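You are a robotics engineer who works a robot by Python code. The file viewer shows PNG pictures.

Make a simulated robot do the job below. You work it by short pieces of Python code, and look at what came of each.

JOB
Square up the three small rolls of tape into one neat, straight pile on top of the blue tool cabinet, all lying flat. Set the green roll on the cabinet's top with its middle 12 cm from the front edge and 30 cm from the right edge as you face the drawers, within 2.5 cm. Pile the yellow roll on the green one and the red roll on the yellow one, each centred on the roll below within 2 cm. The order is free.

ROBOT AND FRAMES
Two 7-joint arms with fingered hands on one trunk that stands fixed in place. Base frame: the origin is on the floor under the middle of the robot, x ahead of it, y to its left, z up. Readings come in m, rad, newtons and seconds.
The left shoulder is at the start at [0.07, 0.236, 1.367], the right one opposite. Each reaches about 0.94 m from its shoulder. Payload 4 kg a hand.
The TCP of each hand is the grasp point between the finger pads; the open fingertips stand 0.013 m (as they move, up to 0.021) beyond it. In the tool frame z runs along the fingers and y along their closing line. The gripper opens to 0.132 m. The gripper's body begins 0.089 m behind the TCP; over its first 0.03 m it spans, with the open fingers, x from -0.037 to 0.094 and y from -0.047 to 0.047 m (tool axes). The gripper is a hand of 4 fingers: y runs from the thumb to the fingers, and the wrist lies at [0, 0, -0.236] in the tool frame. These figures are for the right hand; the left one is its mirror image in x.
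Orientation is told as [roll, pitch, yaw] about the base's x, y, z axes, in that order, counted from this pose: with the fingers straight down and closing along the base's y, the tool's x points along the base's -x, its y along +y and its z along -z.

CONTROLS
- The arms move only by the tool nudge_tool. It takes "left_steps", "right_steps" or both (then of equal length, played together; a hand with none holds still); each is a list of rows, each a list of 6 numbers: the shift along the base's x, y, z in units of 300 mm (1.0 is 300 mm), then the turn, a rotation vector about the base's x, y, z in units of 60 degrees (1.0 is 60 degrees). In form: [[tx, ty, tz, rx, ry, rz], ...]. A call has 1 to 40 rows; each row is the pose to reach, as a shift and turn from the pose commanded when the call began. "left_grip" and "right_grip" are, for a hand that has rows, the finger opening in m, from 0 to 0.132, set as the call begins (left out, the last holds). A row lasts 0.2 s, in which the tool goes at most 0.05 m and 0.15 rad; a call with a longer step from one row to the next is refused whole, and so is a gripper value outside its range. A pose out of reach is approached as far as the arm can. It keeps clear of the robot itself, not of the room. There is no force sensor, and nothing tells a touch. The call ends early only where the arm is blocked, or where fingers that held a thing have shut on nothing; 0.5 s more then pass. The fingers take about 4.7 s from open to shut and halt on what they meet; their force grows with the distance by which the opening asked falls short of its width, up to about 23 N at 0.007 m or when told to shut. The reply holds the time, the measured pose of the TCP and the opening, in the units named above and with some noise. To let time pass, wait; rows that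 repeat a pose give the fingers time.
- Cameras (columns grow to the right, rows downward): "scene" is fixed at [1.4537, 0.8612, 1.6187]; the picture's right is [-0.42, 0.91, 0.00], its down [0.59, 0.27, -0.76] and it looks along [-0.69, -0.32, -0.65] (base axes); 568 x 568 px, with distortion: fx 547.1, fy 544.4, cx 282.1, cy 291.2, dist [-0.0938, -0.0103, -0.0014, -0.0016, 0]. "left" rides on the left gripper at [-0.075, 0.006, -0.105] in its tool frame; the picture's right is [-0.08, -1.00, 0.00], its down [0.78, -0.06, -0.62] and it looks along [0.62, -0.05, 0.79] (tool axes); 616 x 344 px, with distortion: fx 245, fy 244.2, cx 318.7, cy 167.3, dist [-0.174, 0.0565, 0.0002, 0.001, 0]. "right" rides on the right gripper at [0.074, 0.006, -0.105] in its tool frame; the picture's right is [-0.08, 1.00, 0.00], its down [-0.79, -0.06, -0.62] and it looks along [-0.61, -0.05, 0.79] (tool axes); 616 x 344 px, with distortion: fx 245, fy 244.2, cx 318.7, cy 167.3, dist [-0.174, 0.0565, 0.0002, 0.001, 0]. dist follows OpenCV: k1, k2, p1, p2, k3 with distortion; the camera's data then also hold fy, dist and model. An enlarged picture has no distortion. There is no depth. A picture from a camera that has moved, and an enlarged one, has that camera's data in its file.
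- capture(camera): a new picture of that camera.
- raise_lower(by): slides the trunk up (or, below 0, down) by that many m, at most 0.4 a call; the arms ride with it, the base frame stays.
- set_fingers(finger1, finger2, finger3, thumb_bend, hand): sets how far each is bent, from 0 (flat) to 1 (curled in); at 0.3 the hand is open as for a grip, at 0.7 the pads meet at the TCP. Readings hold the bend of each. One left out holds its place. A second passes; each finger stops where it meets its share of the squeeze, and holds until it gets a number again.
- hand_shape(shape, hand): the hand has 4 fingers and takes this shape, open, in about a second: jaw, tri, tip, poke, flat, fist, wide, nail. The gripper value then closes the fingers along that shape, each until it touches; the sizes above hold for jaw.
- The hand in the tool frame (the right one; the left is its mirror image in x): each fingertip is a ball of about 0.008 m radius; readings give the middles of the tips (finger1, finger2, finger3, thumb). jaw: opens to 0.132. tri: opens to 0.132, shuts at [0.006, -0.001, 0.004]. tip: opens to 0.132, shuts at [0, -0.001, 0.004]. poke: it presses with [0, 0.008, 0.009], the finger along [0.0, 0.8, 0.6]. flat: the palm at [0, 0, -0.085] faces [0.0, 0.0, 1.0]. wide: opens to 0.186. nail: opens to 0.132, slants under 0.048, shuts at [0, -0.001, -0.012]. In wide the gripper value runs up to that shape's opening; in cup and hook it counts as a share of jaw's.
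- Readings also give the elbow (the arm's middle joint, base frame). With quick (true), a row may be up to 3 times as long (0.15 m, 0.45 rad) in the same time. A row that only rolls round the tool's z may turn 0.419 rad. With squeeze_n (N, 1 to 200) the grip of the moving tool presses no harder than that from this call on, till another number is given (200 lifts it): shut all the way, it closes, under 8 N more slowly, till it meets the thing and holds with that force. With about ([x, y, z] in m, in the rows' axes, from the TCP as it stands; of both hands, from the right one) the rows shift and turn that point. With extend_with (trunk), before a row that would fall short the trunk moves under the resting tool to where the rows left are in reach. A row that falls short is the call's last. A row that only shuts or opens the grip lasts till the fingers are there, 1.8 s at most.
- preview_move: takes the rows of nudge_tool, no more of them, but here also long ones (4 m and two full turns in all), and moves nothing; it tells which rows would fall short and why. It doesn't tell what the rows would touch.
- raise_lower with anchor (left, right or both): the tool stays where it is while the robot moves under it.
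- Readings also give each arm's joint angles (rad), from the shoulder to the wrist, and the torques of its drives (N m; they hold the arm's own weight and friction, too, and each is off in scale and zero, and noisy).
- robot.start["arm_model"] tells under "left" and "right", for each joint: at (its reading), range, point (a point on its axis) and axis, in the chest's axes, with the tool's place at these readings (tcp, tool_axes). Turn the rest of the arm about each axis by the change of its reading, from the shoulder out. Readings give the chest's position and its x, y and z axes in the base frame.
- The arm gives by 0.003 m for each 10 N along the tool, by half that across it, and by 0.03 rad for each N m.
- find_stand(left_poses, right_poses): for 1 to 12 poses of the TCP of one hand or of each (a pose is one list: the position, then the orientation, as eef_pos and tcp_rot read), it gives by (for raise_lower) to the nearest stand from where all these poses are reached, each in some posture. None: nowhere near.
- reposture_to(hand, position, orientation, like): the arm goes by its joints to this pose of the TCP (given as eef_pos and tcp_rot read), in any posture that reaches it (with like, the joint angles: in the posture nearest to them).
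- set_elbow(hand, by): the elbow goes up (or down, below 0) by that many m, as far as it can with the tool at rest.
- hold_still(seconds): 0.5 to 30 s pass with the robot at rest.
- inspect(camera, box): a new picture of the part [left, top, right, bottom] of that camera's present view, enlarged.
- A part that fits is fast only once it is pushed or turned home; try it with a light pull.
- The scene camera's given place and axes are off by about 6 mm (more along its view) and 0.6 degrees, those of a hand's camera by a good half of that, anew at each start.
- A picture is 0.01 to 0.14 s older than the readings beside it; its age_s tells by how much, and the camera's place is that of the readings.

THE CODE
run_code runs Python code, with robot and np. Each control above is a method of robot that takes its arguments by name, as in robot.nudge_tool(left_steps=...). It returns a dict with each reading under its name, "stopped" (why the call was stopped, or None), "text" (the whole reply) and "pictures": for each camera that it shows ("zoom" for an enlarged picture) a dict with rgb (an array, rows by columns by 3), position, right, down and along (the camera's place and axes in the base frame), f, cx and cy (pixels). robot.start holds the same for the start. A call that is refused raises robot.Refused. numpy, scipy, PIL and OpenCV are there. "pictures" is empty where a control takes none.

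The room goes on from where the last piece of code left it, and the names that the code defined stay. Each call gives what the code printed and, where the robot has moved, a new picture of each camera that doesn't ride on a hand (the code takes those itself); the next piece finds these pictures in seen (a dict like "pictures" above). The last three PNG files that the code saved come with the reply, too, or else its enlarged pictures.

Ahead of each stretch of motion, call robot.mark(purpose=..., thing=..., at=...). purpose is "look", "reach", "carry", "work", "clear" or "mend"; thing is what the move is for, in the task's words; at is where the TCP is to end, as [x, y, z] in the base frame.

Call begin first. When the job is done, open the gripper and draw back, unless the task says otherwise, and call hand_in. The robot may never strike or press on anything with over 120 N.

Request:
begin()

```text
The code runs in /workdir/runs/start0.
clock: 0.0
left_eef_pos: [0.3899, 0.5762, 1.1611]
left_tcp_rot: [-0.001, 0.0, 0.002]
left_opening: 0.132
left_shape: jaw
left_bend: [0.3, 0.3, 0.3, 0.3]
left_fingertips: [[-0.0237, 0.074, 0.0045], [0.0, 0.0736, 0.0053], [0.0228, 0.0736, 0.0048], [0.0003, -0.076, 0.003]]
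left_joint angles: [1.941, 0.059, 1.587, 1.758, 1.461, 0.353, -1.833]
left_joint torques: [16.56, -3.52, -8.54, -3.25, 0.19, 0.13, -0.12]
left_elbow: [0.3897, 0.2886, 1.4903]
right_eef_pos: [0.4848, 0.0289, 1.1513]
right_tcp_rot: [0.0, 0.0, -0.001]
right_opening: 0.1318
right_shape: jaw
right_bend: [0.3, 0.3, 0.3, 0.3]
right_fingertips: [[0.0232, 0.0736, 0.0049], [0.0006, 0.0745, 0.0058], [-0.023, 0.0739, 0.0054], [0.0003, -0.0759, 0.004]]
right_joint angles: [1.918, 0.122, -1.698, 1.642, -1.461, 0.333, 1.517]
right_joint torques: [20.77, 0.25, 9.93, -2.3, 0.16, -0.25, -0.22]
right_elbow: [0.3979, -0.2468, 1.4817]
trunk travel left (down, up): [-0.846, 0.094]
chest position: [0.0045, 0.0014, 1.3656]
chest axes: [[1.0, 0.0004, -0.0038], [-0.0004, 1.0, -0.0015], [0.0038, 0.0015, 1.0]]
at 0 s; pictures: scene
```

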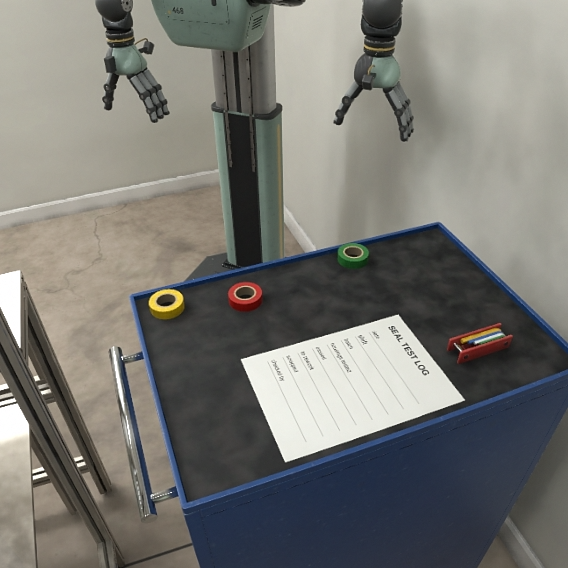

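```python
from PIL import Image
import cv2
print(robot.start.keys())
P={}
for c in ['scene','left','right']:
    r=robot.capture(camera=c); p=r['pictures'][c]; P[c]=p
    print(c,{k:v for k,v in p.items() if k!='rgb'})
    im=Image.fromarray(p['rgb']); im=im.resize((im.width*2,im.height*2),Image.LANCZOS); im.save(c+'0.png')
print(robot.start['arm_model'])
```

```text
dict_keys(['stopped', 'text', 'clock', 'left_eef_pos', 'left_tcp_rot', 'left_opening', 'left_shape', 'left_bend', 'left_fingertips', 'left_joint angles', 'left_joint torques', 'left_elbow', 'right_eef_pos', 'right_tcp_rot', 'right_opening', 'right_shape', 'right_bend', 'right_fingertips', 'right_joint angles', 'right_joint torques', 'right_elbow', 'trunk travel left (down, up)', 'chest position', 'chest axes', 'pictures', 'arm_model'])
scene {'position': array([1.4537, 0.8612, 1.6187]), 'right': array([-0.4184,  0.9082,  0.    ]), 'down': array([ 0.5888,  0.2713, -0.7614]), 'along': array([-0.6915, -0.3186, -0.6483]), 'f': 547.1, 'cx': 282.1, 'cy': 291.2, 'fy': 544.4, 'dist': array([-0.0938, -0.0103, -0.0014, -0.0016,  0.    ]), 'model': 'radial', 'age_s': 0.021}
left {'position': array([0.4633, 0.5823, 1.2655]), 'right': array([ 0.0797, -0.9968,  0.0014]), 'down': array([-0.7834, -0.0618,  0.6185]), 'along': array([-0.6164, -0.0503, -0.7858]), 'f': 245.0, 'cx': 318.7, 'cy': 167.3, 'fy': 244.2, 'dist': array([-0.174 ,  0.0565,  0.0002,  0.001 ,  0.    ]), 'model': 'radial', 'age_s': 0.033}
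right {'position': array([0.4115, 0.0357, 1.2549]), 'right': array([ 7.74e-02,  9.97e-01, -3.00e-04]), 'down': array([ 0.7862, -0.0608,  0.6149]), 'along': array([ 0.6131, -0.0479, -0.7886]), 'f': 245.0, 'cx': 318.7, 'cy': 167.3, 'fy': 244.2, 'dist': array([-0.174 ,  0.0565,  0.0002,  0.001 ,  0.    ]), 'model': 'radial', 'age_s': 0.039}
{'left': {'at': [1.94133, 0.06004, 1.58581, 1.75702, 1.46171, 0.35308, -1.83329], 'range': [[-1.15192, 2.96706], [-0.40143, 2.56563], [-2.56563, 2.56563], [0.03491, 2.51327], [-1.46608, 1.46608], [-2.00713, 2.00713], [-3.00197, 3.00197]], 'point': [[0.0649, 0.1602, 0.0008], [0.0649, 0.2335, 0.0009], [0.1617, 0.2397, 0.0389], [0.386, 0.2855, 0.1266], [0.3523, 0.5648, 0.1093], [0.379, 0.5721, 0.0358], [0.3794, 0.5722, -0.0192]], 'axis': [[0.0, -1.0, -0.0015], [-0.3657, -0.0014, 0.9307], [-0.9291, -0.0594, -0.3651], [-0.3665, 0.0136, 0.9303], [-0.9037, -0.2432, -0.3524], [-0.2601, 0.9656, 0.0005], [-0.0067, -0.0023, 1.0]], 'slides': [False, False, False, False, False, False, False], 'tcp': [0.3806, 0.5726, -0.2005], 'tool_axes': [[-1.0, -0.0005, -0.0067], [-0.0005, 1.0, 0.0023], [0.0067, 0.0023, -1.0]]}, 'right': {'at': [1.91742, 0.12235, -1.69786, 1.64305, -1.46119, 0.33406, 1.51721], 'range': [[-1.15192, 2.96706], [-0.40143, 2.56563], [-2.56563, 2.56563], [0.03491, 2.51327], [-1.46608, 1.46608], [-2.00713, 2.00713], [-3.00197, 3.00197]], 'point': [[0.0649, -0.1643, 0.0003], [0.0649, -0.2375, 0.0002], [0.162, -0.2503, 0.0357], [0.3936, -0.2492, 0.1161], [0.4482, 0.0268, 0.0984], [0.4744, 0.0256, 0.0245], [0.4748, 0.0257, -0.0305]], 'axis': [[0.0, -1.0, -0.0015], [0.3433, 0.0014, -0.9392], [0.9322, -0.1225, 0.3406], [-0.326, 0.1244, 0.9371], [0.9411, -0.0511, 0.3342], [0.0533, 0.9986, 0.0027], [0.0068, 0.0023, -1.0]], 'slides': [False, False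, False, False, False, False, False], 'tcp': [0.476, 0.0262, -0.2119], 'tool_axes': [[-1.0, -0.0003, -0.0068], [-0.0003, 1.0, 0.0023], [0.0068, 0.0023, -1.0]]}}
at 0 s; pictures: scene0.png, left0.png, right0.png
```

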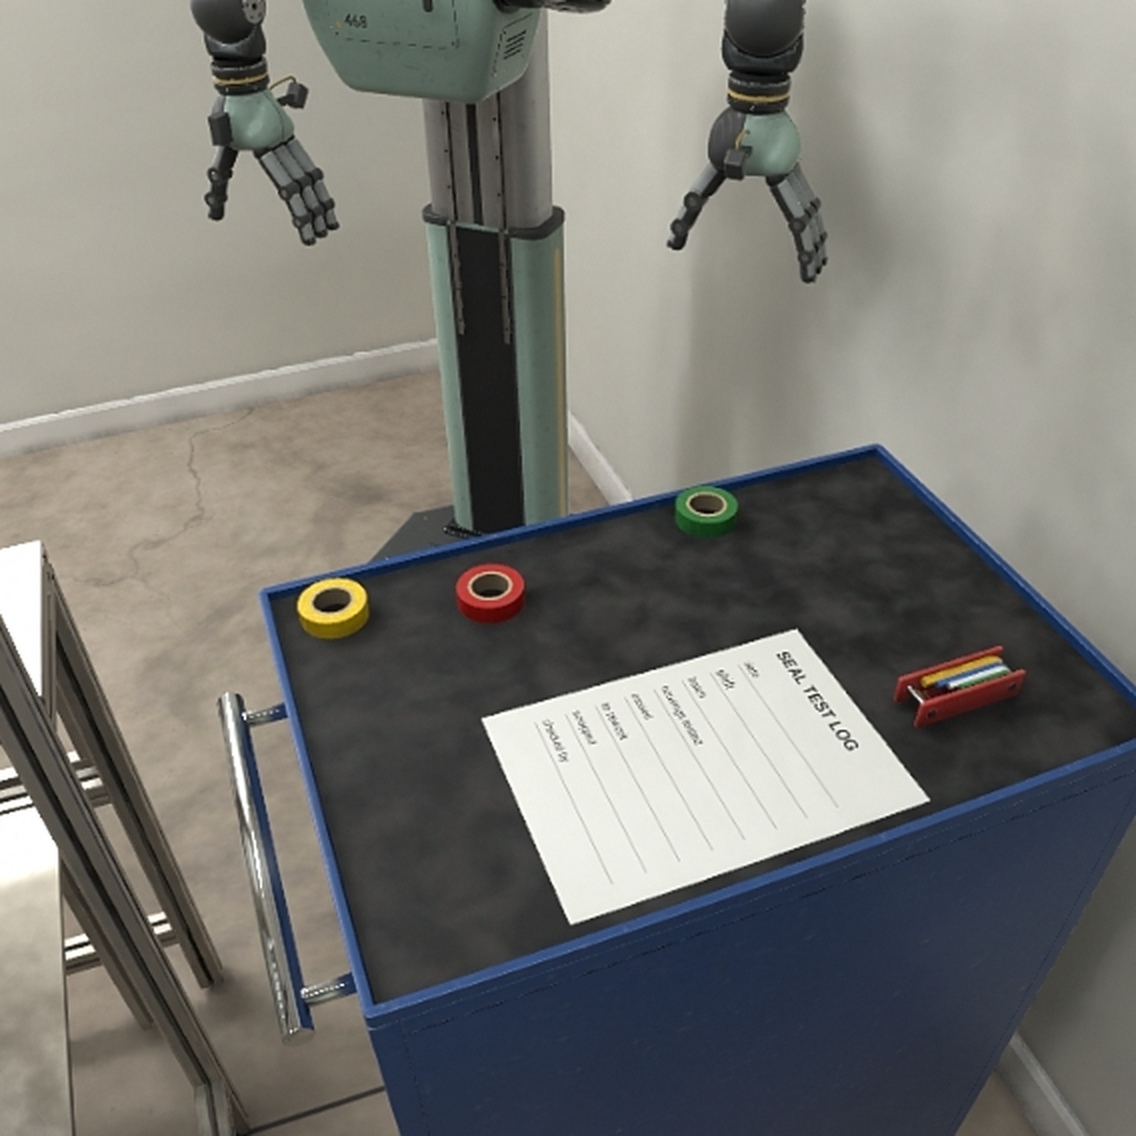

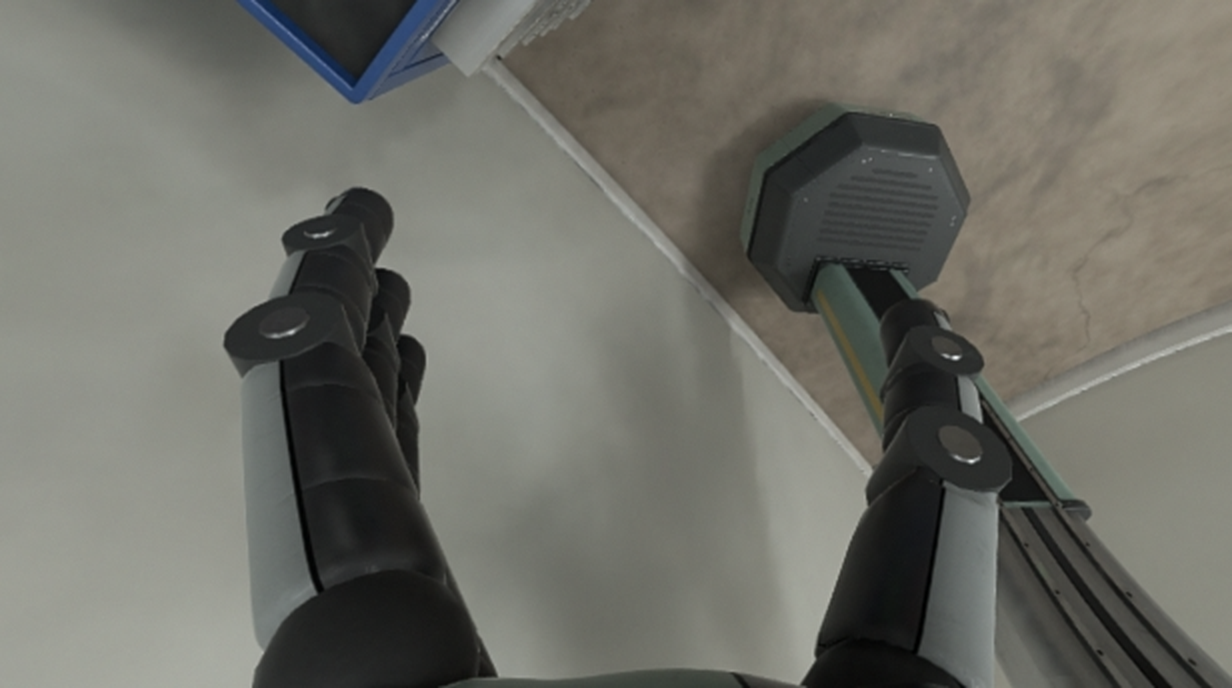

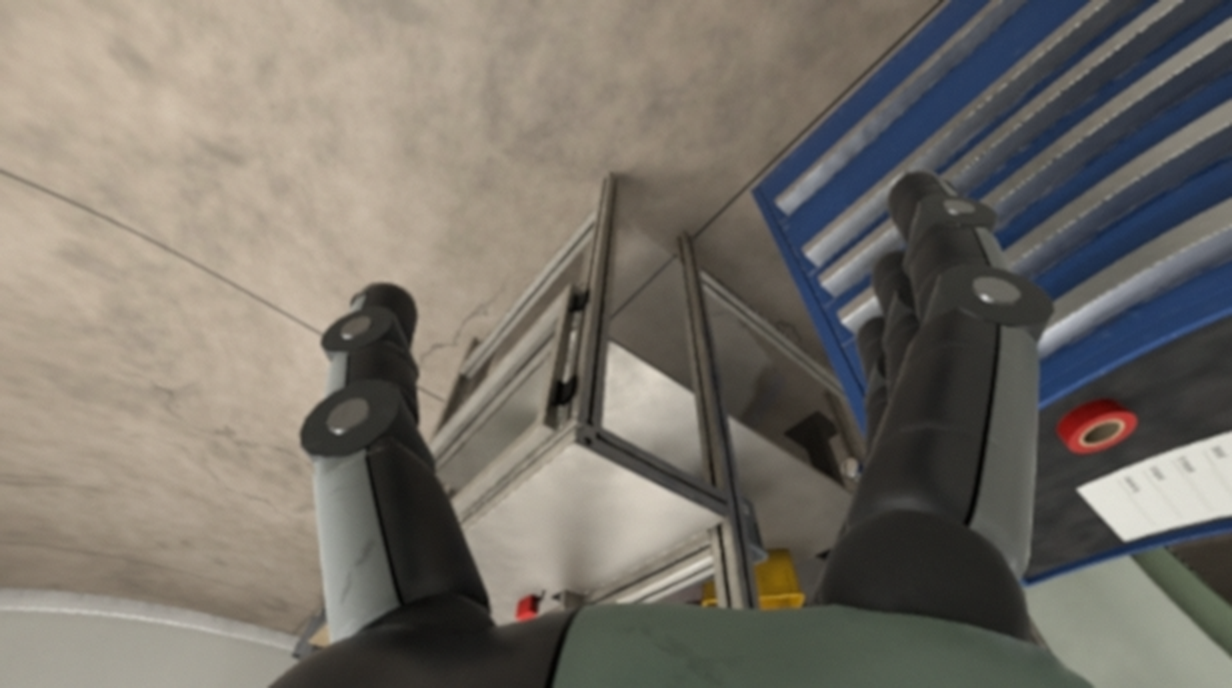

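```python
def ray(p,u,v):
    K=np.array([[p['f'],0,p['cx']],[0,p.get('fy',p['f']),p['cy']],[0,0,1]])
    d=np.array(p.get('dist',np.zeros(5)),float)
    x,y=cv2.undistortPointsIter(np.array([[[u,v]]],float),K,d,None,None,(3,100,1e-9))[0,0]
    r=x*np.array(p['right'])+y*np.array(p['down'])+np.array(p['along'])
    return np.array(p['position']),r/np.linalg.norm(r)
def onz(p,u,v,z):
    o,d=ray(p,u,v); return o+d*(z-o[2])/d[2]
def proj(p,X):
    X=np.atleast_2d(X)-p['position']
    c=np.stack([X@p['right'],X@p['down'],X@p['along']],1)
    K=np.array([[p['f'],0,p['cx']],[0,p.get('fy',p['f']),p['cy']],[0,0,1]])
    d=np.array(p.get('dist',np.zeros(5)),float)
    return cv2.projectPoints(c,np.zeros(3),np.zeros(3),K,d)[0][:,0]
def tri(rays):
    A=np.zeros((3,3));b=np.zeros(3)
    for o,d in rays:
        M=np.eye(3)-np.outer(d,d);A+=M;b+=M@o
    X=np.linalg.solve(A,b)
    return X,[np.linalg.norm(np.cross(X-o,d)) for o,d in rays]
print(tri([ray(P['scene'],245,292),ray(P['right'],551,215.5)]))
print(tri([ray(P['scene'],438,222.5),ray(P['left'],177.5,50.5)]))
Z={}
for n,b in dict(y=[140,270,280,340],g=[320,205,460,275]).items():
    r=robot.inspect(camera='scene',box=b); p=r['pictures']['zoom']; Z[n]=p
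    print({k:v for k,v in p.items() if k!='rgb'},p['rgb'].shape)
    Image.fromarray(p['rgb']).save('z'+n+'.png')
r=robot.inspect(camera='right',box=[500,160,616,300]); p=r['pictures']['zoom']; Z['rr']=p
print({k:v for k,v in p.items() if k!='rgb'},p['rgb'].shape)
Image.fromarray(p['rgb']).save('zrr.png')
```

```text
(array([0.79348706, 0.4818118 , 0.97065659]), [np.float64(0.0007021831108601047), np.float64(0.0007021831108599224)])
(array([0.39373313, 0.75175686, 0.95981673]), [np.float64(2.114001422658783e-05), np.float64(2.114001422645292e-05)])
{'position': array([1.4537, 0.8612, 1.6187]), 'right': array([-0.4184,  0.9082,  0.    ]), 'down': array([ 0.5888,  0.2713, -0.7614]), 'along': array([-0.6915, -0.3186, -0.6483]), 'f': 2206.2, 'cx': 576.4, 'cy': 227.3, 'age_s': 0.021} (568, 568, 3)
{'position': array([1.4537, 0.8612, 1.6187]), 'right': array([-0.4184,  0.9082,  0.    ]), 'down': array([ 0.5888,  0.2713, -0.7614]), 'along': array([-0.6915, -0.3186, -0.6483]), 'f': 2181.5, 'cx': -151.4, 'cy': 491.4, 'age_s': 0.021} (568, 568, 3)
{'position': array([0.4115, 0.0357, 1.2549]), 'right': array([ 7.74e-02,  9.97e-01, -3.00e-04]), 'down': array([ 0.7862, -0.0608,  0.6149]), 'along': array([ 0.6131, -0.0479, -0.7886]), 'f': 525.4, 'cx': -167.7, 'cy': 18.0, 'age_s': 0.039} (346, 616, 3)
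at 0 s; pictures: zy.png, zg.png, zrr.png
```

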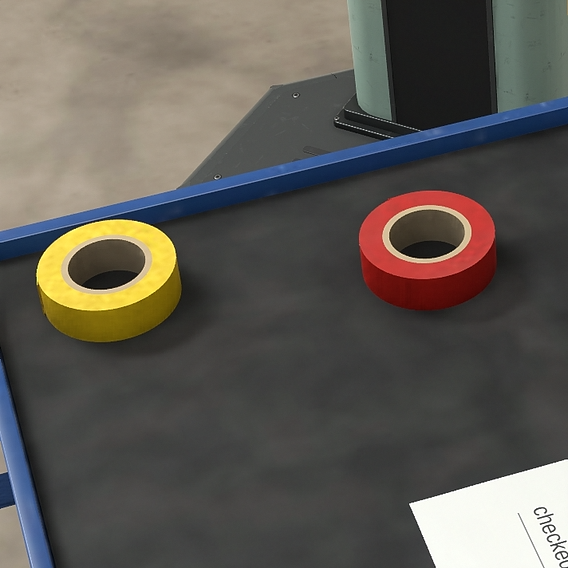

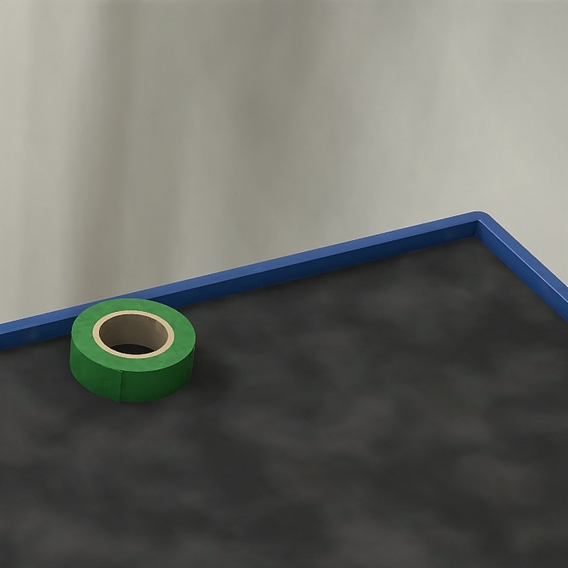

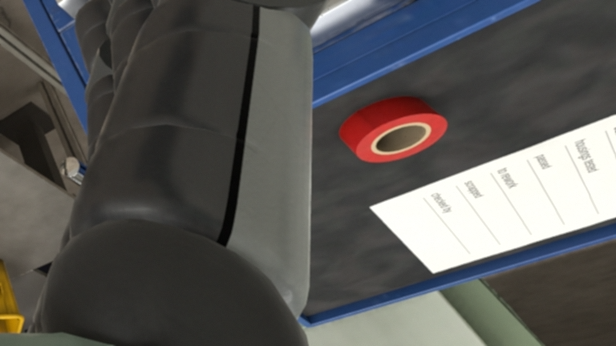

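```python
np.set_printoptions(precision=4,suppress=True)
print('red',tri([ray(Z['y'],427,234),ray(Z['rr'],401.5,137.5)]))
print('paper c',tri([ray(Z['y'],409.5,503),ray(Z['rr'],369.5,207.5)]))
print('paper c2',tri([ray(P['scene'],285.5,461.5),ray(Z['rr'],433,273.5)]))
print('back corner',tri([ray(P['scene'],183,508),ray(Z['rr'],303,326)]))
for n,b in dict(c1=[110,270,200,360],c2=[140,450,230,540],c3=[478,320,568,410]).items():
    r=robot.inspect(camera='scene',box=b); p=r['pictures']['zoom']; Z[n]=p
    Image.fromarray(p['rgb']).save('z'+n+'.png')
for z in (0.95,0.96):
    pc=[onz(P['scene'],u,v,z) for u,v in [(240.5,359),(398.5,314.5),(464.5,400),(285.5,461.5)]]
    print(z,pc,[np.linalg.norm(pc[i]-pc[i-1]) for i in range(4)])
```

```text
red (array([0.7952, 0.4829, 0.9704]), [np.float64(0.0006539997840894218), np.float64(0.0006539997840895682)])
paper c (array([0.9303, 0.5433, 0.9529]), [np.float64(0.00205144968172519), np.float64(0.0020514496817251133)])
paper c2 (array([1.0758, 0.69  , 0.9544]), [np.float64(0.0022936104326126733), np.float64(0.002293610432612488)])
back corner (array([1.198 , 0.5984, 0.9588]), [np.float64(0.00468115606603067), np.float64(0.0046811560660304005)])
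0.95 [array([0.9264, 0.5428, 0.95  ]), array([0.7118, 0.7507, 0.95  ]), array([0.8595, 0.8984, 0.95  ]), array([1.0716, 0.6905, 0.95  ])] [np.float64(0.20710067758671202), np.float64(0.2987513675238003), np.float64(0.2089440398016897), np.float64(0.2970088599294718)]
0.96 [array([0.9343, 0.5476, 0.96  ]), array([0.7229, 0.7523, 0.96  ]), array([0.8684, 0.8979, 0.96  ]), array([1.0773, 0.6931, 0.96  ])] [np.float64(0.20400361346847182), np.float64(0.2942837233257472), np.float64(0.20581940932761042), np.float64(0.2925672738680172)]
at 0 s; pictures: zc1.png, zc2.png, zc3.png
```

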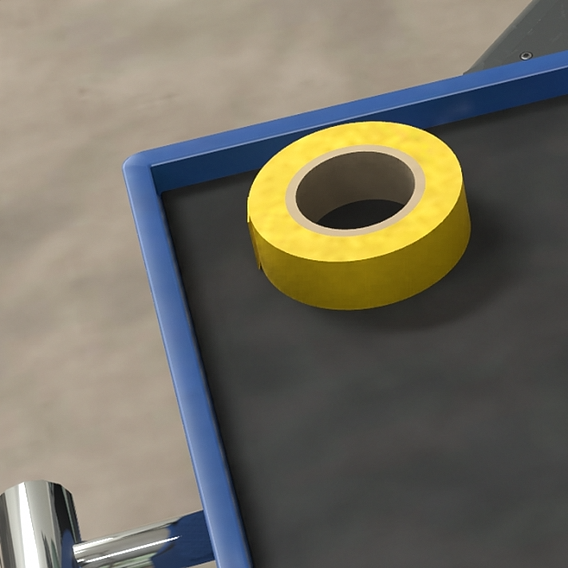

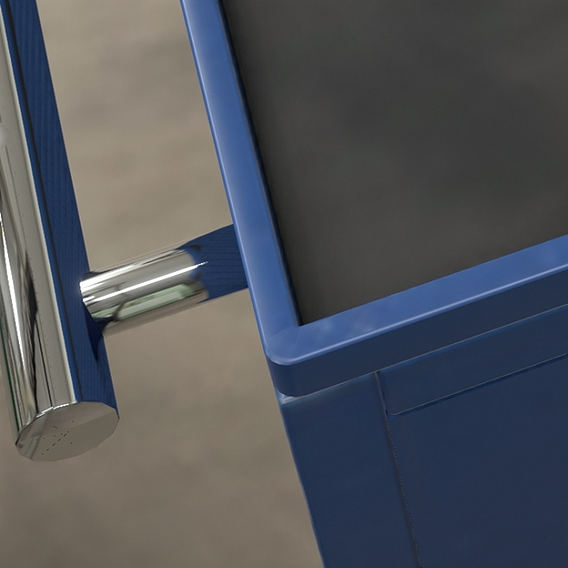

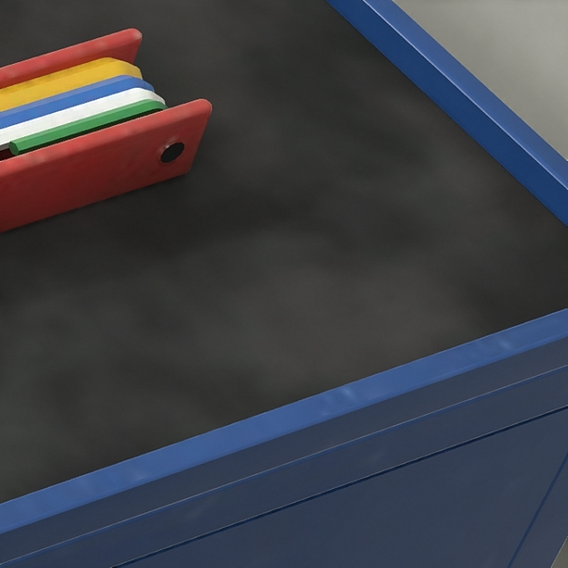

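```python
zt=0.951; zr=0.962
FR=onz(Z['c1'],121,157,zr); FL=onz(Z['g'],483,209,zr); BR=onz(Z['c2'],270,370,zr)
print(FR,FL,BR,np.linalg.norm(FL-FR),np.linalg.norm(BR-FR))
eL=(FL-FR)/np.linalg.norm(FL-FR); eB=(BR-FR)/np.linalg.norm(BR-FR); print(eL,eB,eL@eB)
T=FR+0.30*eL+0.12*eB; print('target',T)
def roll(p,c,l,r,t,b,bb,z=0.970):
    C=onz(p,*c,z); 
    print(C,'diam',np.linalg.norm(onz(p,*l,z)-onz(p,*r,z)),np.linalg.norm(onz(p,*t,z)-onz(p,*b,z)), 'cab',(C-FR)@eL,(C-FR)@eB)
    B=onz(p,*b,z); o,d=ray(p,*bb); s=np.linalg.norm((B-o)[:2])/np.linalg.norm(d[:2]); print(' h',z-(o+s*d)[2])
    return C
Y=roll(Z['c1'],(355.5,190.5),(247,205),(463,177),(352,122),(358,260),(362,309))
R=roll(Z['y'],(427,234),(359,240),(495,229),(426,190.5),(428,278.5),(430,310))
G=roll(Z['g'],(133,334),(71,330),(196,339),(133,297.5),(133,372),(131,402))
# rim height
a=onz(Z['g'],478,220,zr); o,d=ray(Z['g'],476,235); print('rim h', zr-(o+d*np.linalg.norm((a-o)[:2])/np.linalg.norm(d[:2]))[2])
a=onz(Z['c1'],151,165,zr); print('inner corner',(a-FR)@eL,(a-FR)@eB)
for n,X in dict(Y=Y,R=R,G=G,T=T).items():
    print(n,np.linalg.norm(X[:2]-[0.07,0.236]),np.linalg.norm(X[:2]-[0.07,-0.236]))
```

```text
[0.8816 0.2857 0.962 ] [0.3912 0.7542 0.962 ] [1.1989 0.6039 0.962 ] 0.6781512287634938 0.4493415904782564
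[-0.7231  0.6908  0.    ] [0.7061 0.7081 0.    ] -0.02138491034265075
target [0.7494 0.5779 0.962 ]
[0.8723 0.3633 0.97  ] diam 0.06164807117860185 0.0614231608387267 cab 0.06033042960373859 0.04844035875014907
 h 0.018636963866202283
[0.7943 0.483  0.97  ] diam 0.0615256816645136 0.0612627360685681 cab 0.19946003785315206 0.07807248452255769
 h 0.01887480037536715
[0.5916 0.6209 0.97  ] diam 0.06233190023440409 0.0632053020180901 cab 0.4412307208855898 0.032643237959191614
 h 0.018590392486770635
rim h 0.009589755093685537
inner corner 0.007625471715577122 0.00673428142535624
Y 0.8123790828174519 1.0014783699601022
R 0.7652369593867558 1.020575578141637
G 0.6482838422335627 1.0032099157177121
T 0.7605920662158523 1.060212702893112
at 0 s; pictures: none, as the robot has not moved
```

```python
from scipy.spatial.transform import Rotation as Rot
from scipy.optimize import least_squares, minimize
R0=np.diag([-1.,1,-1])
def ori(head,tilt,spin=0):
    # hand leans so that fingers point outward along heading
    return (Rot.from_euler('z',head,degrees=True)*Rot.from_euler('y',-tilt,degrees=True)*Rot.from_euler('z',spin,degrees=True))
def rpy(r): return list(r.as_euler('xyz'))
for n,X in dict(G=G,T=T,R=R,Y=Y).items():
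    h=np.degrees(np.arctan2(X[1]-0.236,X[0]-0.07))
    for t in (0,10,20,25,30,35,40,45,50):
        r=robot.find_stand(left_poses=[[X[0],X[1],0.965]+rpy(ori(h,t))])
        print(n,round(h),t,{k:v for k,v in r.items() if k in('by',)}, r['text'][:110].replace('\n',' '))
# wall
print([onz(P['left'],u/2,v/2,0) for u,v in [(500,60),(740,325),(870,465)]])
print([onz(P['scene'],u/2,v/2,0) for u,v in [(570,435),(615,500),(1005,1050),(1070,1130)]])
print('table corner',tri([ray(P['scene'],21,271),ray(P['right'],291,217)]), onz(P['right'],305,88,0))
```

```text
G 36 0 {'by': -0.1} by: -0.1
G 36 10 {'by': -0.1} by: -0.1
G 36 20 {'by': -0.1} by: -0.1
G 36 25 {'by': -0.1} by: -0.1
G 36 30 {'by': 0.0} by: 0.0
G 36 35 {'by': 0.0} by: 0.0
G 36 40 {'by': 0.0} by: 0.0
G 36 45 {'by': 0.0} by: 0.0
G 36 50 {'by': 0.0} by: 0.0
T 27 0 {'by': None} by: None
T 27 10 {'by': None} by: None
T 27 20 {'by': None} by: None
T 27 25 {'by': -0.1} by: -0.1
T 27 30 {'by': -0.2} by: -0.2
T 27 35 {'by': -0.2} by: -0.2
T 27 40 {'by': -0.2} by: -0.2
T 27 45 {'by': -0.2} by: -0.2
T 27 50 {'by': -0.2} by: -0.2
R 19 0 {'by': None} by: None
R 19 10 {'by': None} by: None
R 19 20 {'by': None} by: None
R 19 25 {'by': -0.1} by: -0.1
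R 19 30 {'by': -0.2} by: -0.2
R 19 35 {'by': -0.2} by: -0.2
R 19 40 {'by': -0.2} by: -0.2
R 19 45 {'by': -0.2} by: -0.2
R 19 50 {'by': -0.2} by: -0.2
Y 9 0 {'by': None} by: None
Y 9 10 {'by': None} by: None
Y 9 20 {'by': None} by: None
Y 9 25 {'by': None} by: None
Y 9 30 {'by': None} by: None
Y 9 35 {'by': None} by: None
Y 9 40 {'by': -0.2} by: -0.2
Y 9 45 {'by': -0.2} by: -0.2
Y 9 50 {'by': -0.2} by: -0.2
[array([0.2804, 0.8961, 0.    ]), array([-0.4632,  0.171 ,  0.    ]), array([-1.1859, -0.588 ,  0.    ])]
[array([-0.8434, -0.1797,  0.    ]), array([-0.6169,  0.0474,  0.    ]), array([ 0.4658,  1.1628, -0.    ]), array([0.5589, 1.2775, 0.    ])]
table corner (array([ 0.8449, -0.0619,  0.8788]), [np.float64(0.0015116383788827885), np.float64(0.0015116383788826334)]) [ 0.8521 -0.0715  0.    ]
at 0 s; pictures: scene
```

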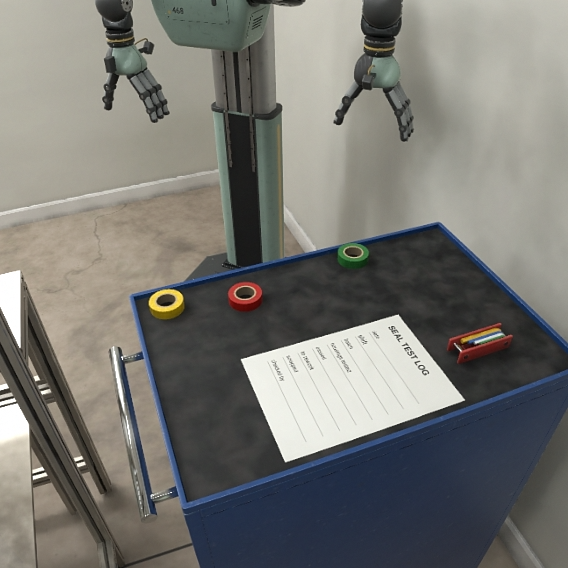

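```python
am=robot.start['arm_model']['left']
def fk(q):
    Rm=np.eye(3); t=np.zeros(3); pts=[]
    for i in range(7):
        p=np.array(am['point'][i]); a=np.array(am['axis'][i]); a=a/np.linalg.norm(a)
        pts.append(Rm@p+t)
        Ri=Rot.from_rotvec(a*(q[i]-am['at'][i])).as_matrix()
        t=t+Rm@(p-Ri@p); Rm=Rm@Ri
    return Rm@np.array(am['tcp'])+t, Rm@np.array(am['tool_axes']).T, np.array(pts)
CA=np.array(robot.start['chest axes']).T; CP=np.array(robot.start['chest position'])
lo,hi=np.array(am['range']).T
def ik(X,r,dz,q0=None):
    q0=np.array(am['at']) if q0 is None else q0
    Rt=r.as_matrix()@R0
    def f(q):
        p,Rm,_=fk(q)
        return np.r_[CA@p+CP+[0,0,dz]-X, 0.3*Rot.from_matrix(CA@Rm@Rt.T).as_rotvec(),1e-4*(q-q0)]
    s=least_squares(f,np.clip(q0,lo+1e-3,hi-1e-3),bounds=(lo,hi))
    return s.x,np.linalg.norm(s.fun[:6])
for dz in (-0.14,-0.17,-0.2):
    for n,X,h,t in [('G',G,36,30),('T',T,30,30),('Y',Y,5,42),('Y',Y,5,45),('R',R,56,38),('R',R,60,42)]:
        q,e=ik(np.r_[X[:2],0.97],ori(h,t),dz); print(dz,n,h,t,q,round(e,4))

S=dict(p=np.array(robot.start['left_eef_pos']),r=Rot.from_euler('xyz',robot.start['left_tcp_rot']))
from scipy.interpolate import CubicSpline, PchipInterpolator
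def path_rows(wps,v=0.04,w=0.12,blend=0.03,nmin=3):
    # wps: list of (pos, rot); rounded polyline with eased ends
    K=[np.zeros(6)]+[np.r_[np.array(p)-S['p'],(r*S['r'].inv()).as_rotvec()] for p,r in wps]
    K=np.array(K); d=np.diff(K,axis=0)
    L=np.maximum(np.linalg.norm(d[:,:3],axis=1),np.linalg.norm(d[:,3:],axis=1)*v/w)+1e-6
    s=np.r_[0,np.cumsum(L)]
    def lin(x):
        if x<0: return K[0]+d[0]/L[0]*x
        if x>s[-1]: return K[-1]+d[-1]/L[-1]*(x-s[-1])
        return np.array([np.interp(x,s,K[:,j]) for j in range(6)])
    b=min(blend,L[0],L[-1])
    sm=lambda x: np.mean([lin(x+o) for o in np.linspace(-b,b,21)],axis=0)
    for n in range(nmin,41):
        wt=np.array([min(1,(i+0.8)/3,(n-i-0.4)/3.5) for i in range(n)]); st=wt/wt.sum()*s[-1]
        if st.max()<=v: break
    rows=np.array([sm(x) for x in np.cumsum(st)]); rows[-1]=K[-1]
    return (rows/np.r_[[0.3]*3,[np.pi/3]*3]).tolist()
def show(r):
    print('stopped',r['stopped'],'t',r['clock']); 
    for k in ('left_eef_pos','left_tcp_rot','left_opening','left_bend','left_fingertips','left_joint angles','left_joint torques','left_elbow','chest position'): print(' ',k,r.get(k))
    print('  cmd',S['p'],S['r'].as_euler('xyz'))
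def go(wps,grip=None,sq=None,**kw):
    rows=path_rows(wps,**kw); a=dict(left_steps=rows)
    if grip is not None: a['left_grip']=grip
    if sq is not None: a['squeeze_n']=sq
    r=robot.nudge_tool(**a); S['p']=np.array(wps[-1][0],float); S['r']=wps[-1][1]; S['last']=r; show(r); return r
def tcp_for(C,r,off=(0,-0.001,0.0115)):
    return np.array(C)-r.as_matrix()@R0@np.array(off)
rG=ori(36,31)
pG=tcp_for([G[0],G[1],zt+0.011],rG); print(pG)
rows=path_rows([(np.r_[pG[:2],1.19],rG)]); print(len(rows)); print(robot.preview_move(left_steps=rows)['text'])
```

```text
-0.14 G 36 30 [ 1.9064  0.0116  1.9471  1.537   0.8937 -0.0793 -0.9643] 0.0
-0.14 T 30 30 [ 1.8507  0.159   2.2092  0.9135  0.7228  0.2882 -0.7918] 0.0
-0.14 Y 5 42 [ 1.7724 -0.0845  2.2961  0.8221  0.6185  0.0757 -0.9025] 0.0
-0.14 Y 5 45 [ 1.779  -0.1197  2.2883  0.9009  0.5805 -0.0162 -0.9146] 0.0
-0.14 R 56 38 [ 1.7801 -0.1269  2.247   0.8888  0.389   0.5336 -0.2517] 0.0
-0.14 R 60 42 [ 1.749  -0.1727  2.2162  0.8969  0.32    0.5513 -0.1788] 0.0
-0.17 G 36 30 [ 1.9475 -0.0001  1.9049  1.539   0.9368 -0.0389 -0.9659] 0.0
-0.17 T 30 30 [ 1.8998  0.1558  2.1928  0.9169  0.7526  0.3251 -0.7911] 0.0
-0.17 Y 5 42 [ 1.8208 -0.0909  2.2798  0.8361  0.6559  0.0997 -0.897 ] 0.0
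-0.17 Y 5 45 [ 1.8269 -0.1285  2.2676  0.9171  0.6201  0.0057 -0.9088] 0.0
-0.17 R 56 38 [ 1.8294 -0.1326  2.2354  0.9028  0.4209  0.5591 -0.2592] 0.0
-0.17 R 60 42 [ 1.7987 -0.1805  2.2033  0.9152  0.3537  0.5722 -0.1876] 0.0
-0.2 G 36 30 [ 1.989  -0.0087  1.8664  1.5333  0.9767  0.0056 -0.9645] 0.0
-0.2 T 30 30 [ 1.948   0.1577  2.1838  0.9101  0.7784  0.37   -0.7905] 0.0
-0.2 Y 5 42 [ 1.8667 -0.0917  2.2685  0.838   0.691   0.1312 -0.8911] 0.0
-0.2 Y 5 45 [ 1.8722 -0.1323  2.2501  0.922   0.6584  0.0339 -0.9021] 0.0
-0.2 R 56 38 [ 1.8769 -0.1332  2.2289  0.906   0.4485  0.5917 -0.2688] 0.0
-0.2 R 60 42 [ 1.8466 -0.1834  2.1945  0.9226  0.3837  0.5998 -0.1984] 0.0
[0.5863 0.6183 0.9719]
10
every row is in reach
left fingertips at the last pose, as now bent (base frame): [[0.559, 0.69, 1.199], [0.543, 0.678, 1.187], [0.527, 0.667, 1.175], [0.631, 0.557, 1.188]]
at 0 s; pictures: scene
```

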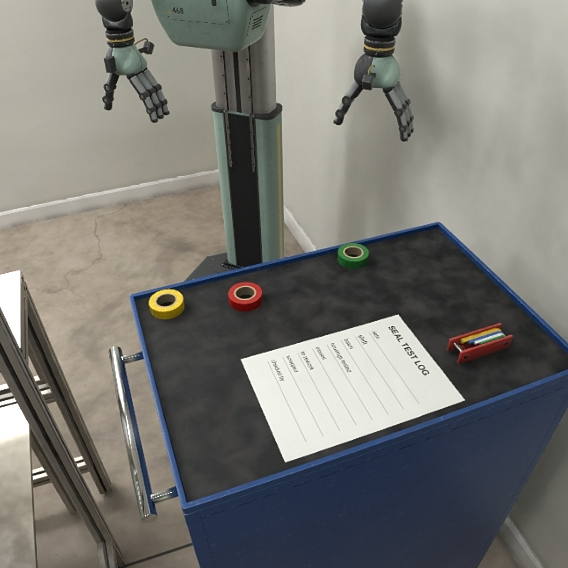

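```python
robot.mark(purpose='reach',thing='green roll of tape',at=[float(x) for x in pG])
r=robot.hand_shape(shape='tip',hand='left'); show(r)
r=go([(np.r_[pG[:2],1.165],rG)],grip=0.082)
H=[]
def snap(name='h.png'):
    p=robot.capture(camera='left')['pictures']['left']; H.append(p)
    im=Image.fromarray(p['rgb']); im.resize((im.width*2,im.height*2),Image.LANCZOS).save(name); return p
p=snap(); print(proj(p,np.array([G,R,Y,T,FR,FL]))*2)
```

```text
stopped None t 0.9
  left_eef_pos [0.3885, 0.5756, 1.1608]
  left_tcp_rot [-0.003, 0.002, 0.0]
  left_opening 0.1321
  left_bend [0.03, 0.3, 0.03, 0.25]
  left_fingertips [[-0.0236, 0.0998, -0.0105], [0.0, 0.0736, 0.0053], [0.0227, 0.0998, -0.0103], [0.0008, -0.0756, 0.0027]]
  left_joint angles [1.941, 0.059, 1.587, 1.758, 1.463, 0.354, -1.833]
  left_joint torques [16.68, -3.69, -8.68, -3.2, 0.14, 0.11, -0.12]
  left_elbow [0.3918, 0.2865, 1.49]
  chest position [0.0045, 0.0014, 1.3656]
  cmd [0.3899 0.5762 1.1611] [-0.001  0.     0.002]
stopped None t 4.2
  left_eef_pos [0.5859, 0.6161, 1.1671]
  left_tcp_rot [0.001, -0.542, 0.623]
  left_opening 0.0827
  left_bend [0.01, 0.45, 0.01, 0.45]
  left_fingertips [[-0.0233, 0.1026, -0.0139], [0.0004, 0.0497, 0.0042], [0.023, 0.103, -0.0132], [-0.0004, -0.051, 0.0038]]
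  left_joint angles [2.073, -0.016, 1.955, 1.635, 0.878, 0.007, -1.066]
  left_joint torques [19.18, -4.42, -8.16, -4.56, -0.33, -0.24, -0.17]
  left_elbow [0.3813, 0.2561, 1.5237]
  chest position [0.0048, 0.0012, 1.3656]
  cmd [0.5863 0.6183 1.165 ] [-0.     -0.5411  0.6283]
[[ 627.4898  273.9936]
 [ 955.4517  184.1108]
 [1116.2874  214.7566]
 [ 819.9082  141.1134]
 [1173.9054  270.408 ]
 [ 312.9263  373.7791]]
at 4 s; pictures: scene, h.png
```

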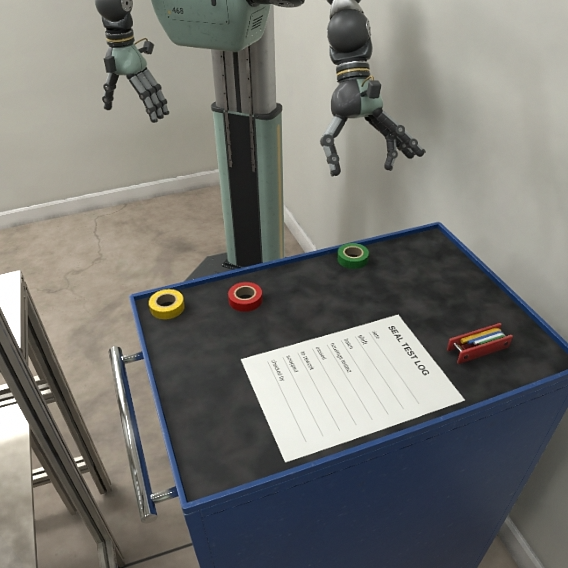

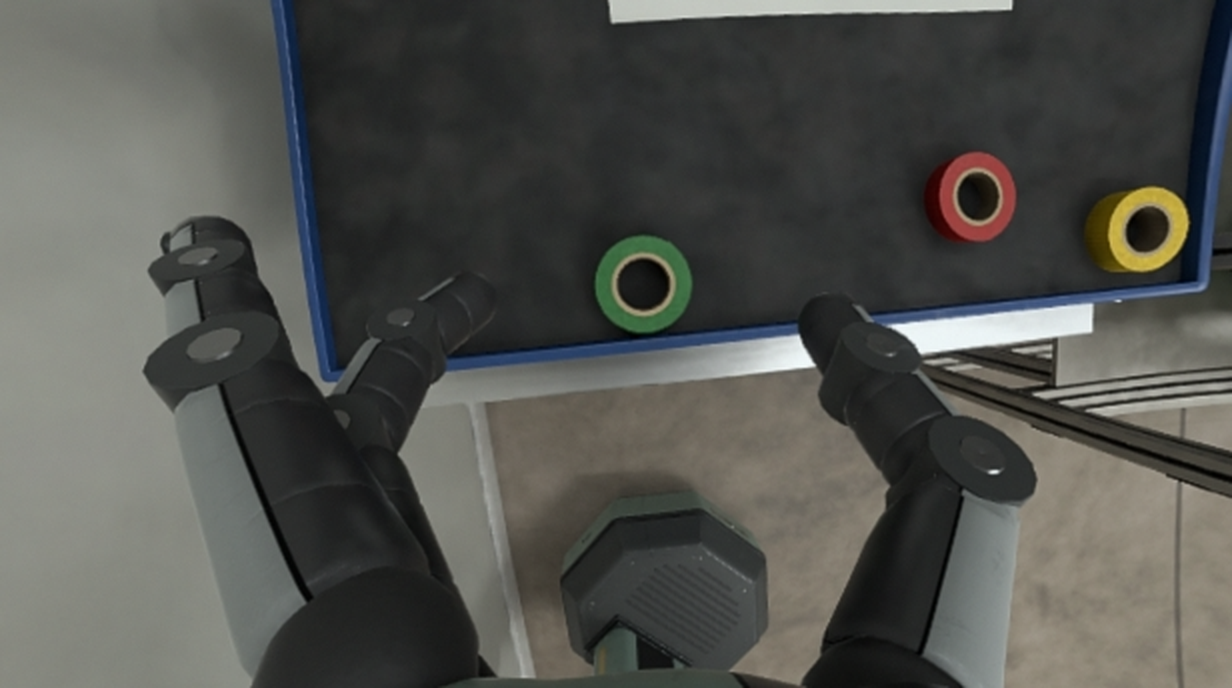

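```python
st1=S['last']
def zoom(cam,b,n):
    p=robot.inspect(camera=cam,box=b)['pictures']['zoom']; Z[n]=p
    im=Image.fromarray(p['rgb']); im.resize((im.width*2,im.height*2),Image.LANCZOS).save('z'+n+'.png'); return p
zoom('left',[450,65,616,158],'a1'); zoom('left',[150,90,450,215],'a2'); zoom('scene',[310,85,430,205],'a3');
```

```text
at 4 s; pictures: za1.png, za2.png, za3.png
```

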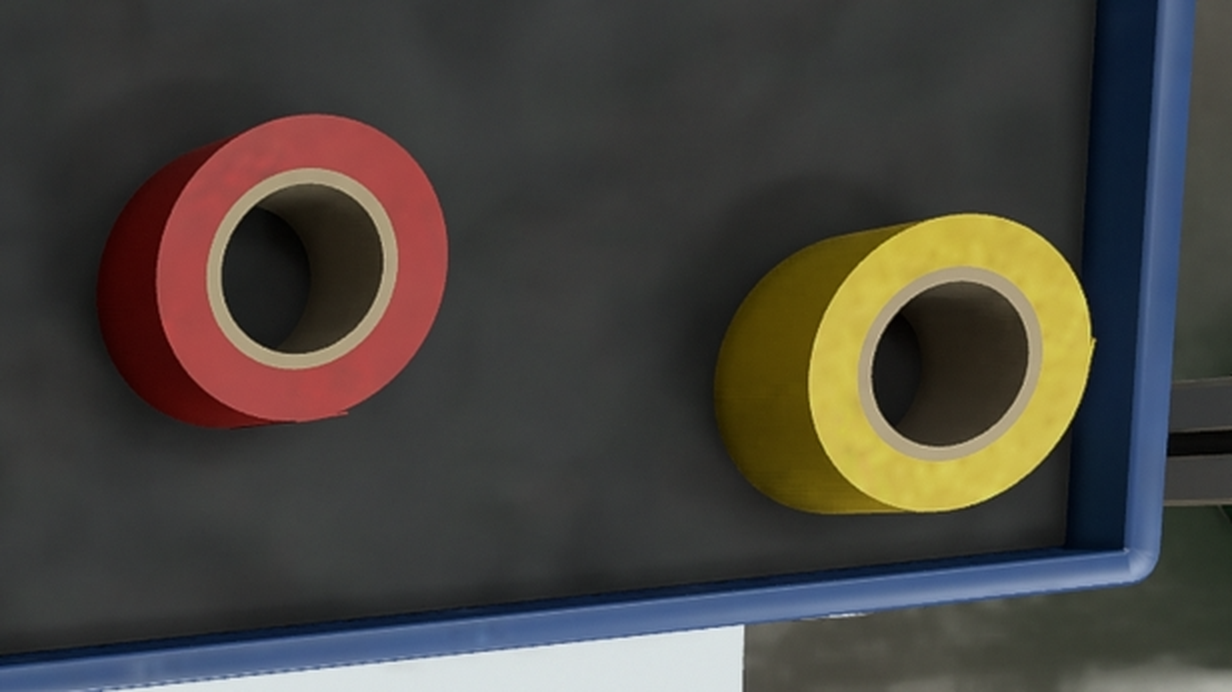

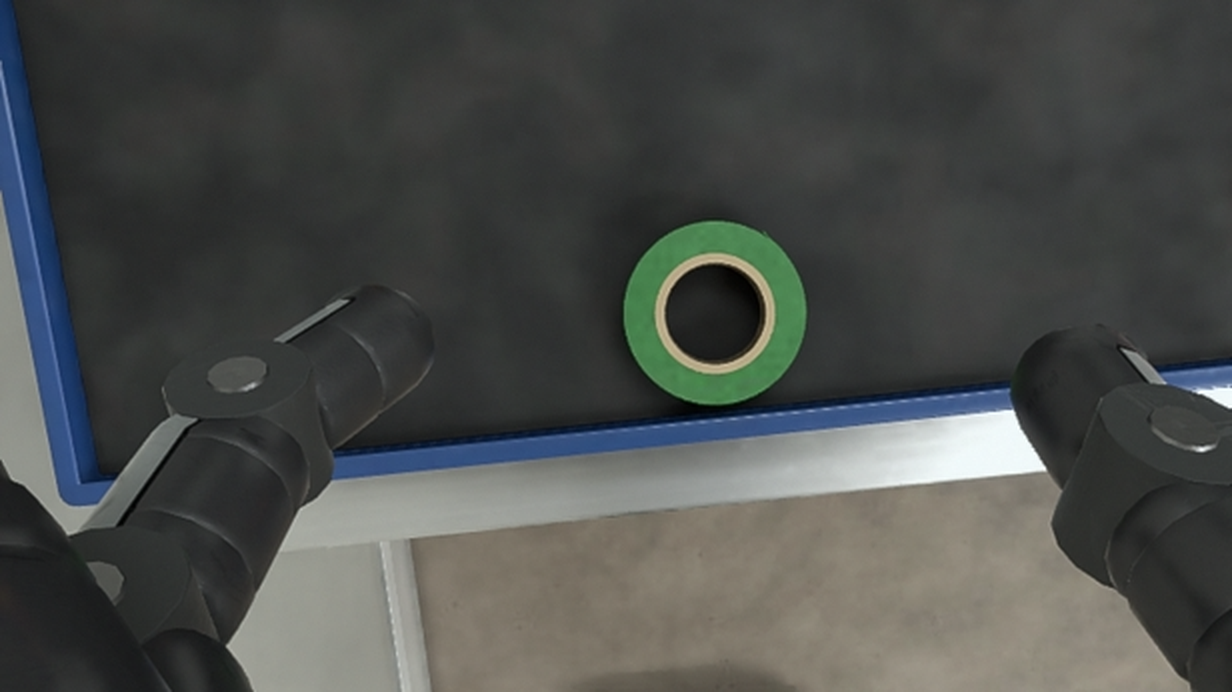

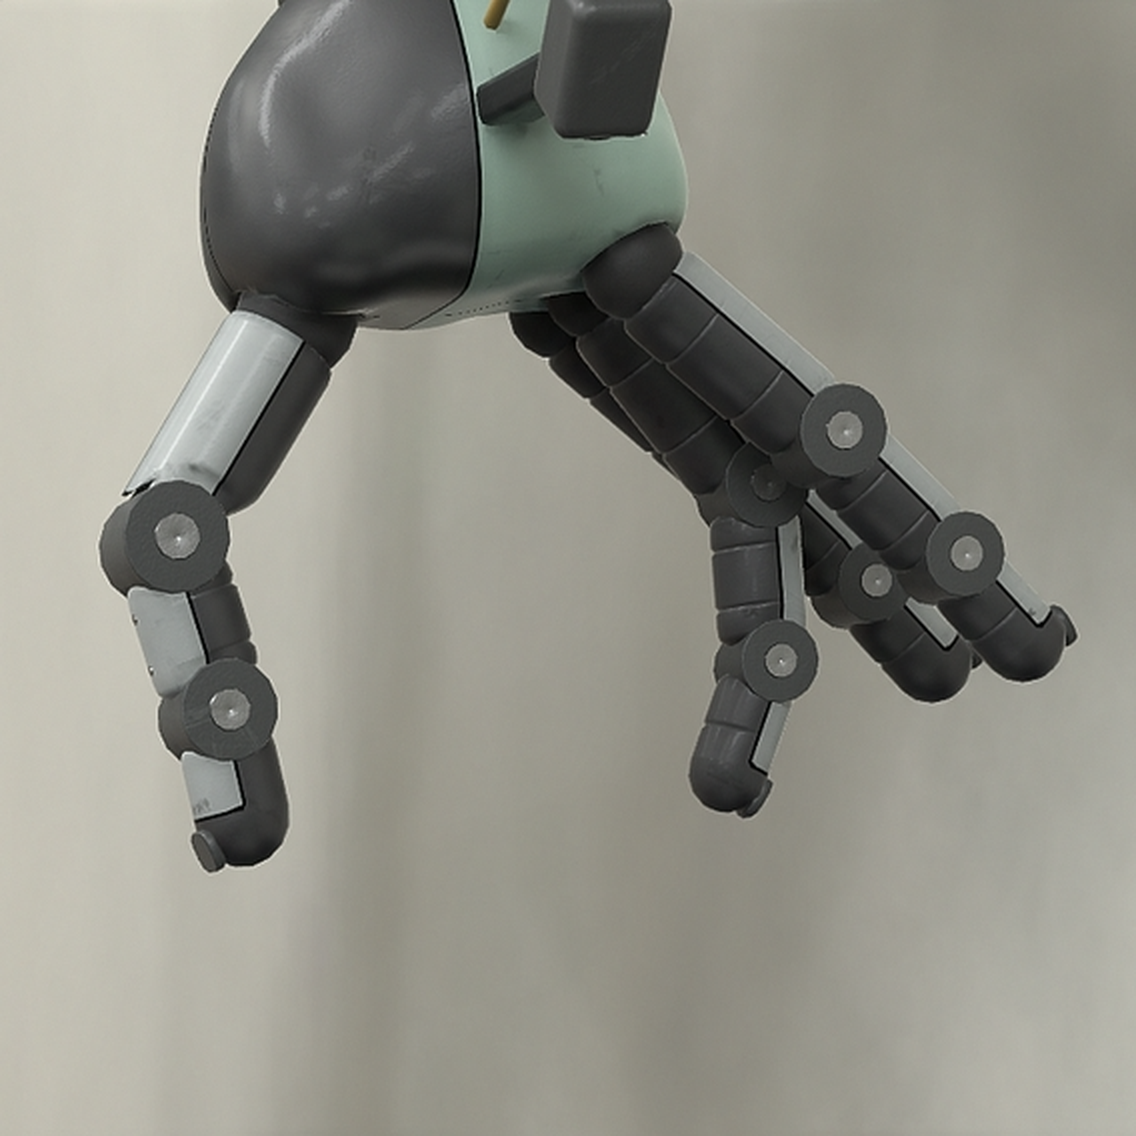

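```python
r=robot.raise_lower(by=-0.14); S['p']=S['p']+[0,0,-0.14]; S['last']=r; show(r); st2=r
print(r['right_eef_pos'])
p=snap()
zoom('left',[200,90,450,230],'b2'); zoom('scene',[300,160,420,280],'b3');
```

```text
stopped None t 6.5
  left_eef_pos [0.5848, 0.6151, 1.0277]
  left_tcp_rot [0.001, -0.542, 0.623]
  left_opening 0.0827
  left_bend [0.01, 0.45, 0.01, 0.45]
  left_fingertips [[-0.0233, 0.1026, -0.0139], [0.0004, 0.0497, 0.0042], [0.023, 0.103, -0.0132], [-0.0004, -0.051, 0.0038]]
  left_joint angles [2.082, -0.012, 1.972, 1.634, 0.86, 0.014, -1.072]
  left_joint torques [18.55, -3.48, -7.79, -5.13, -0.49, -0.4, -0.1]
  left_elbow [0.38, 0.26, 1.3863]
  chest position [0.0043, 0.0009, 1.2273]
  cmd [0.5863 0.6183 1.025 ] [-0.     -0.5411  0.6283]
[0.4837, 0.0293, 1.0123]
at 7 s; pictures: scene, h.png, zb2.png, zb3.png
```

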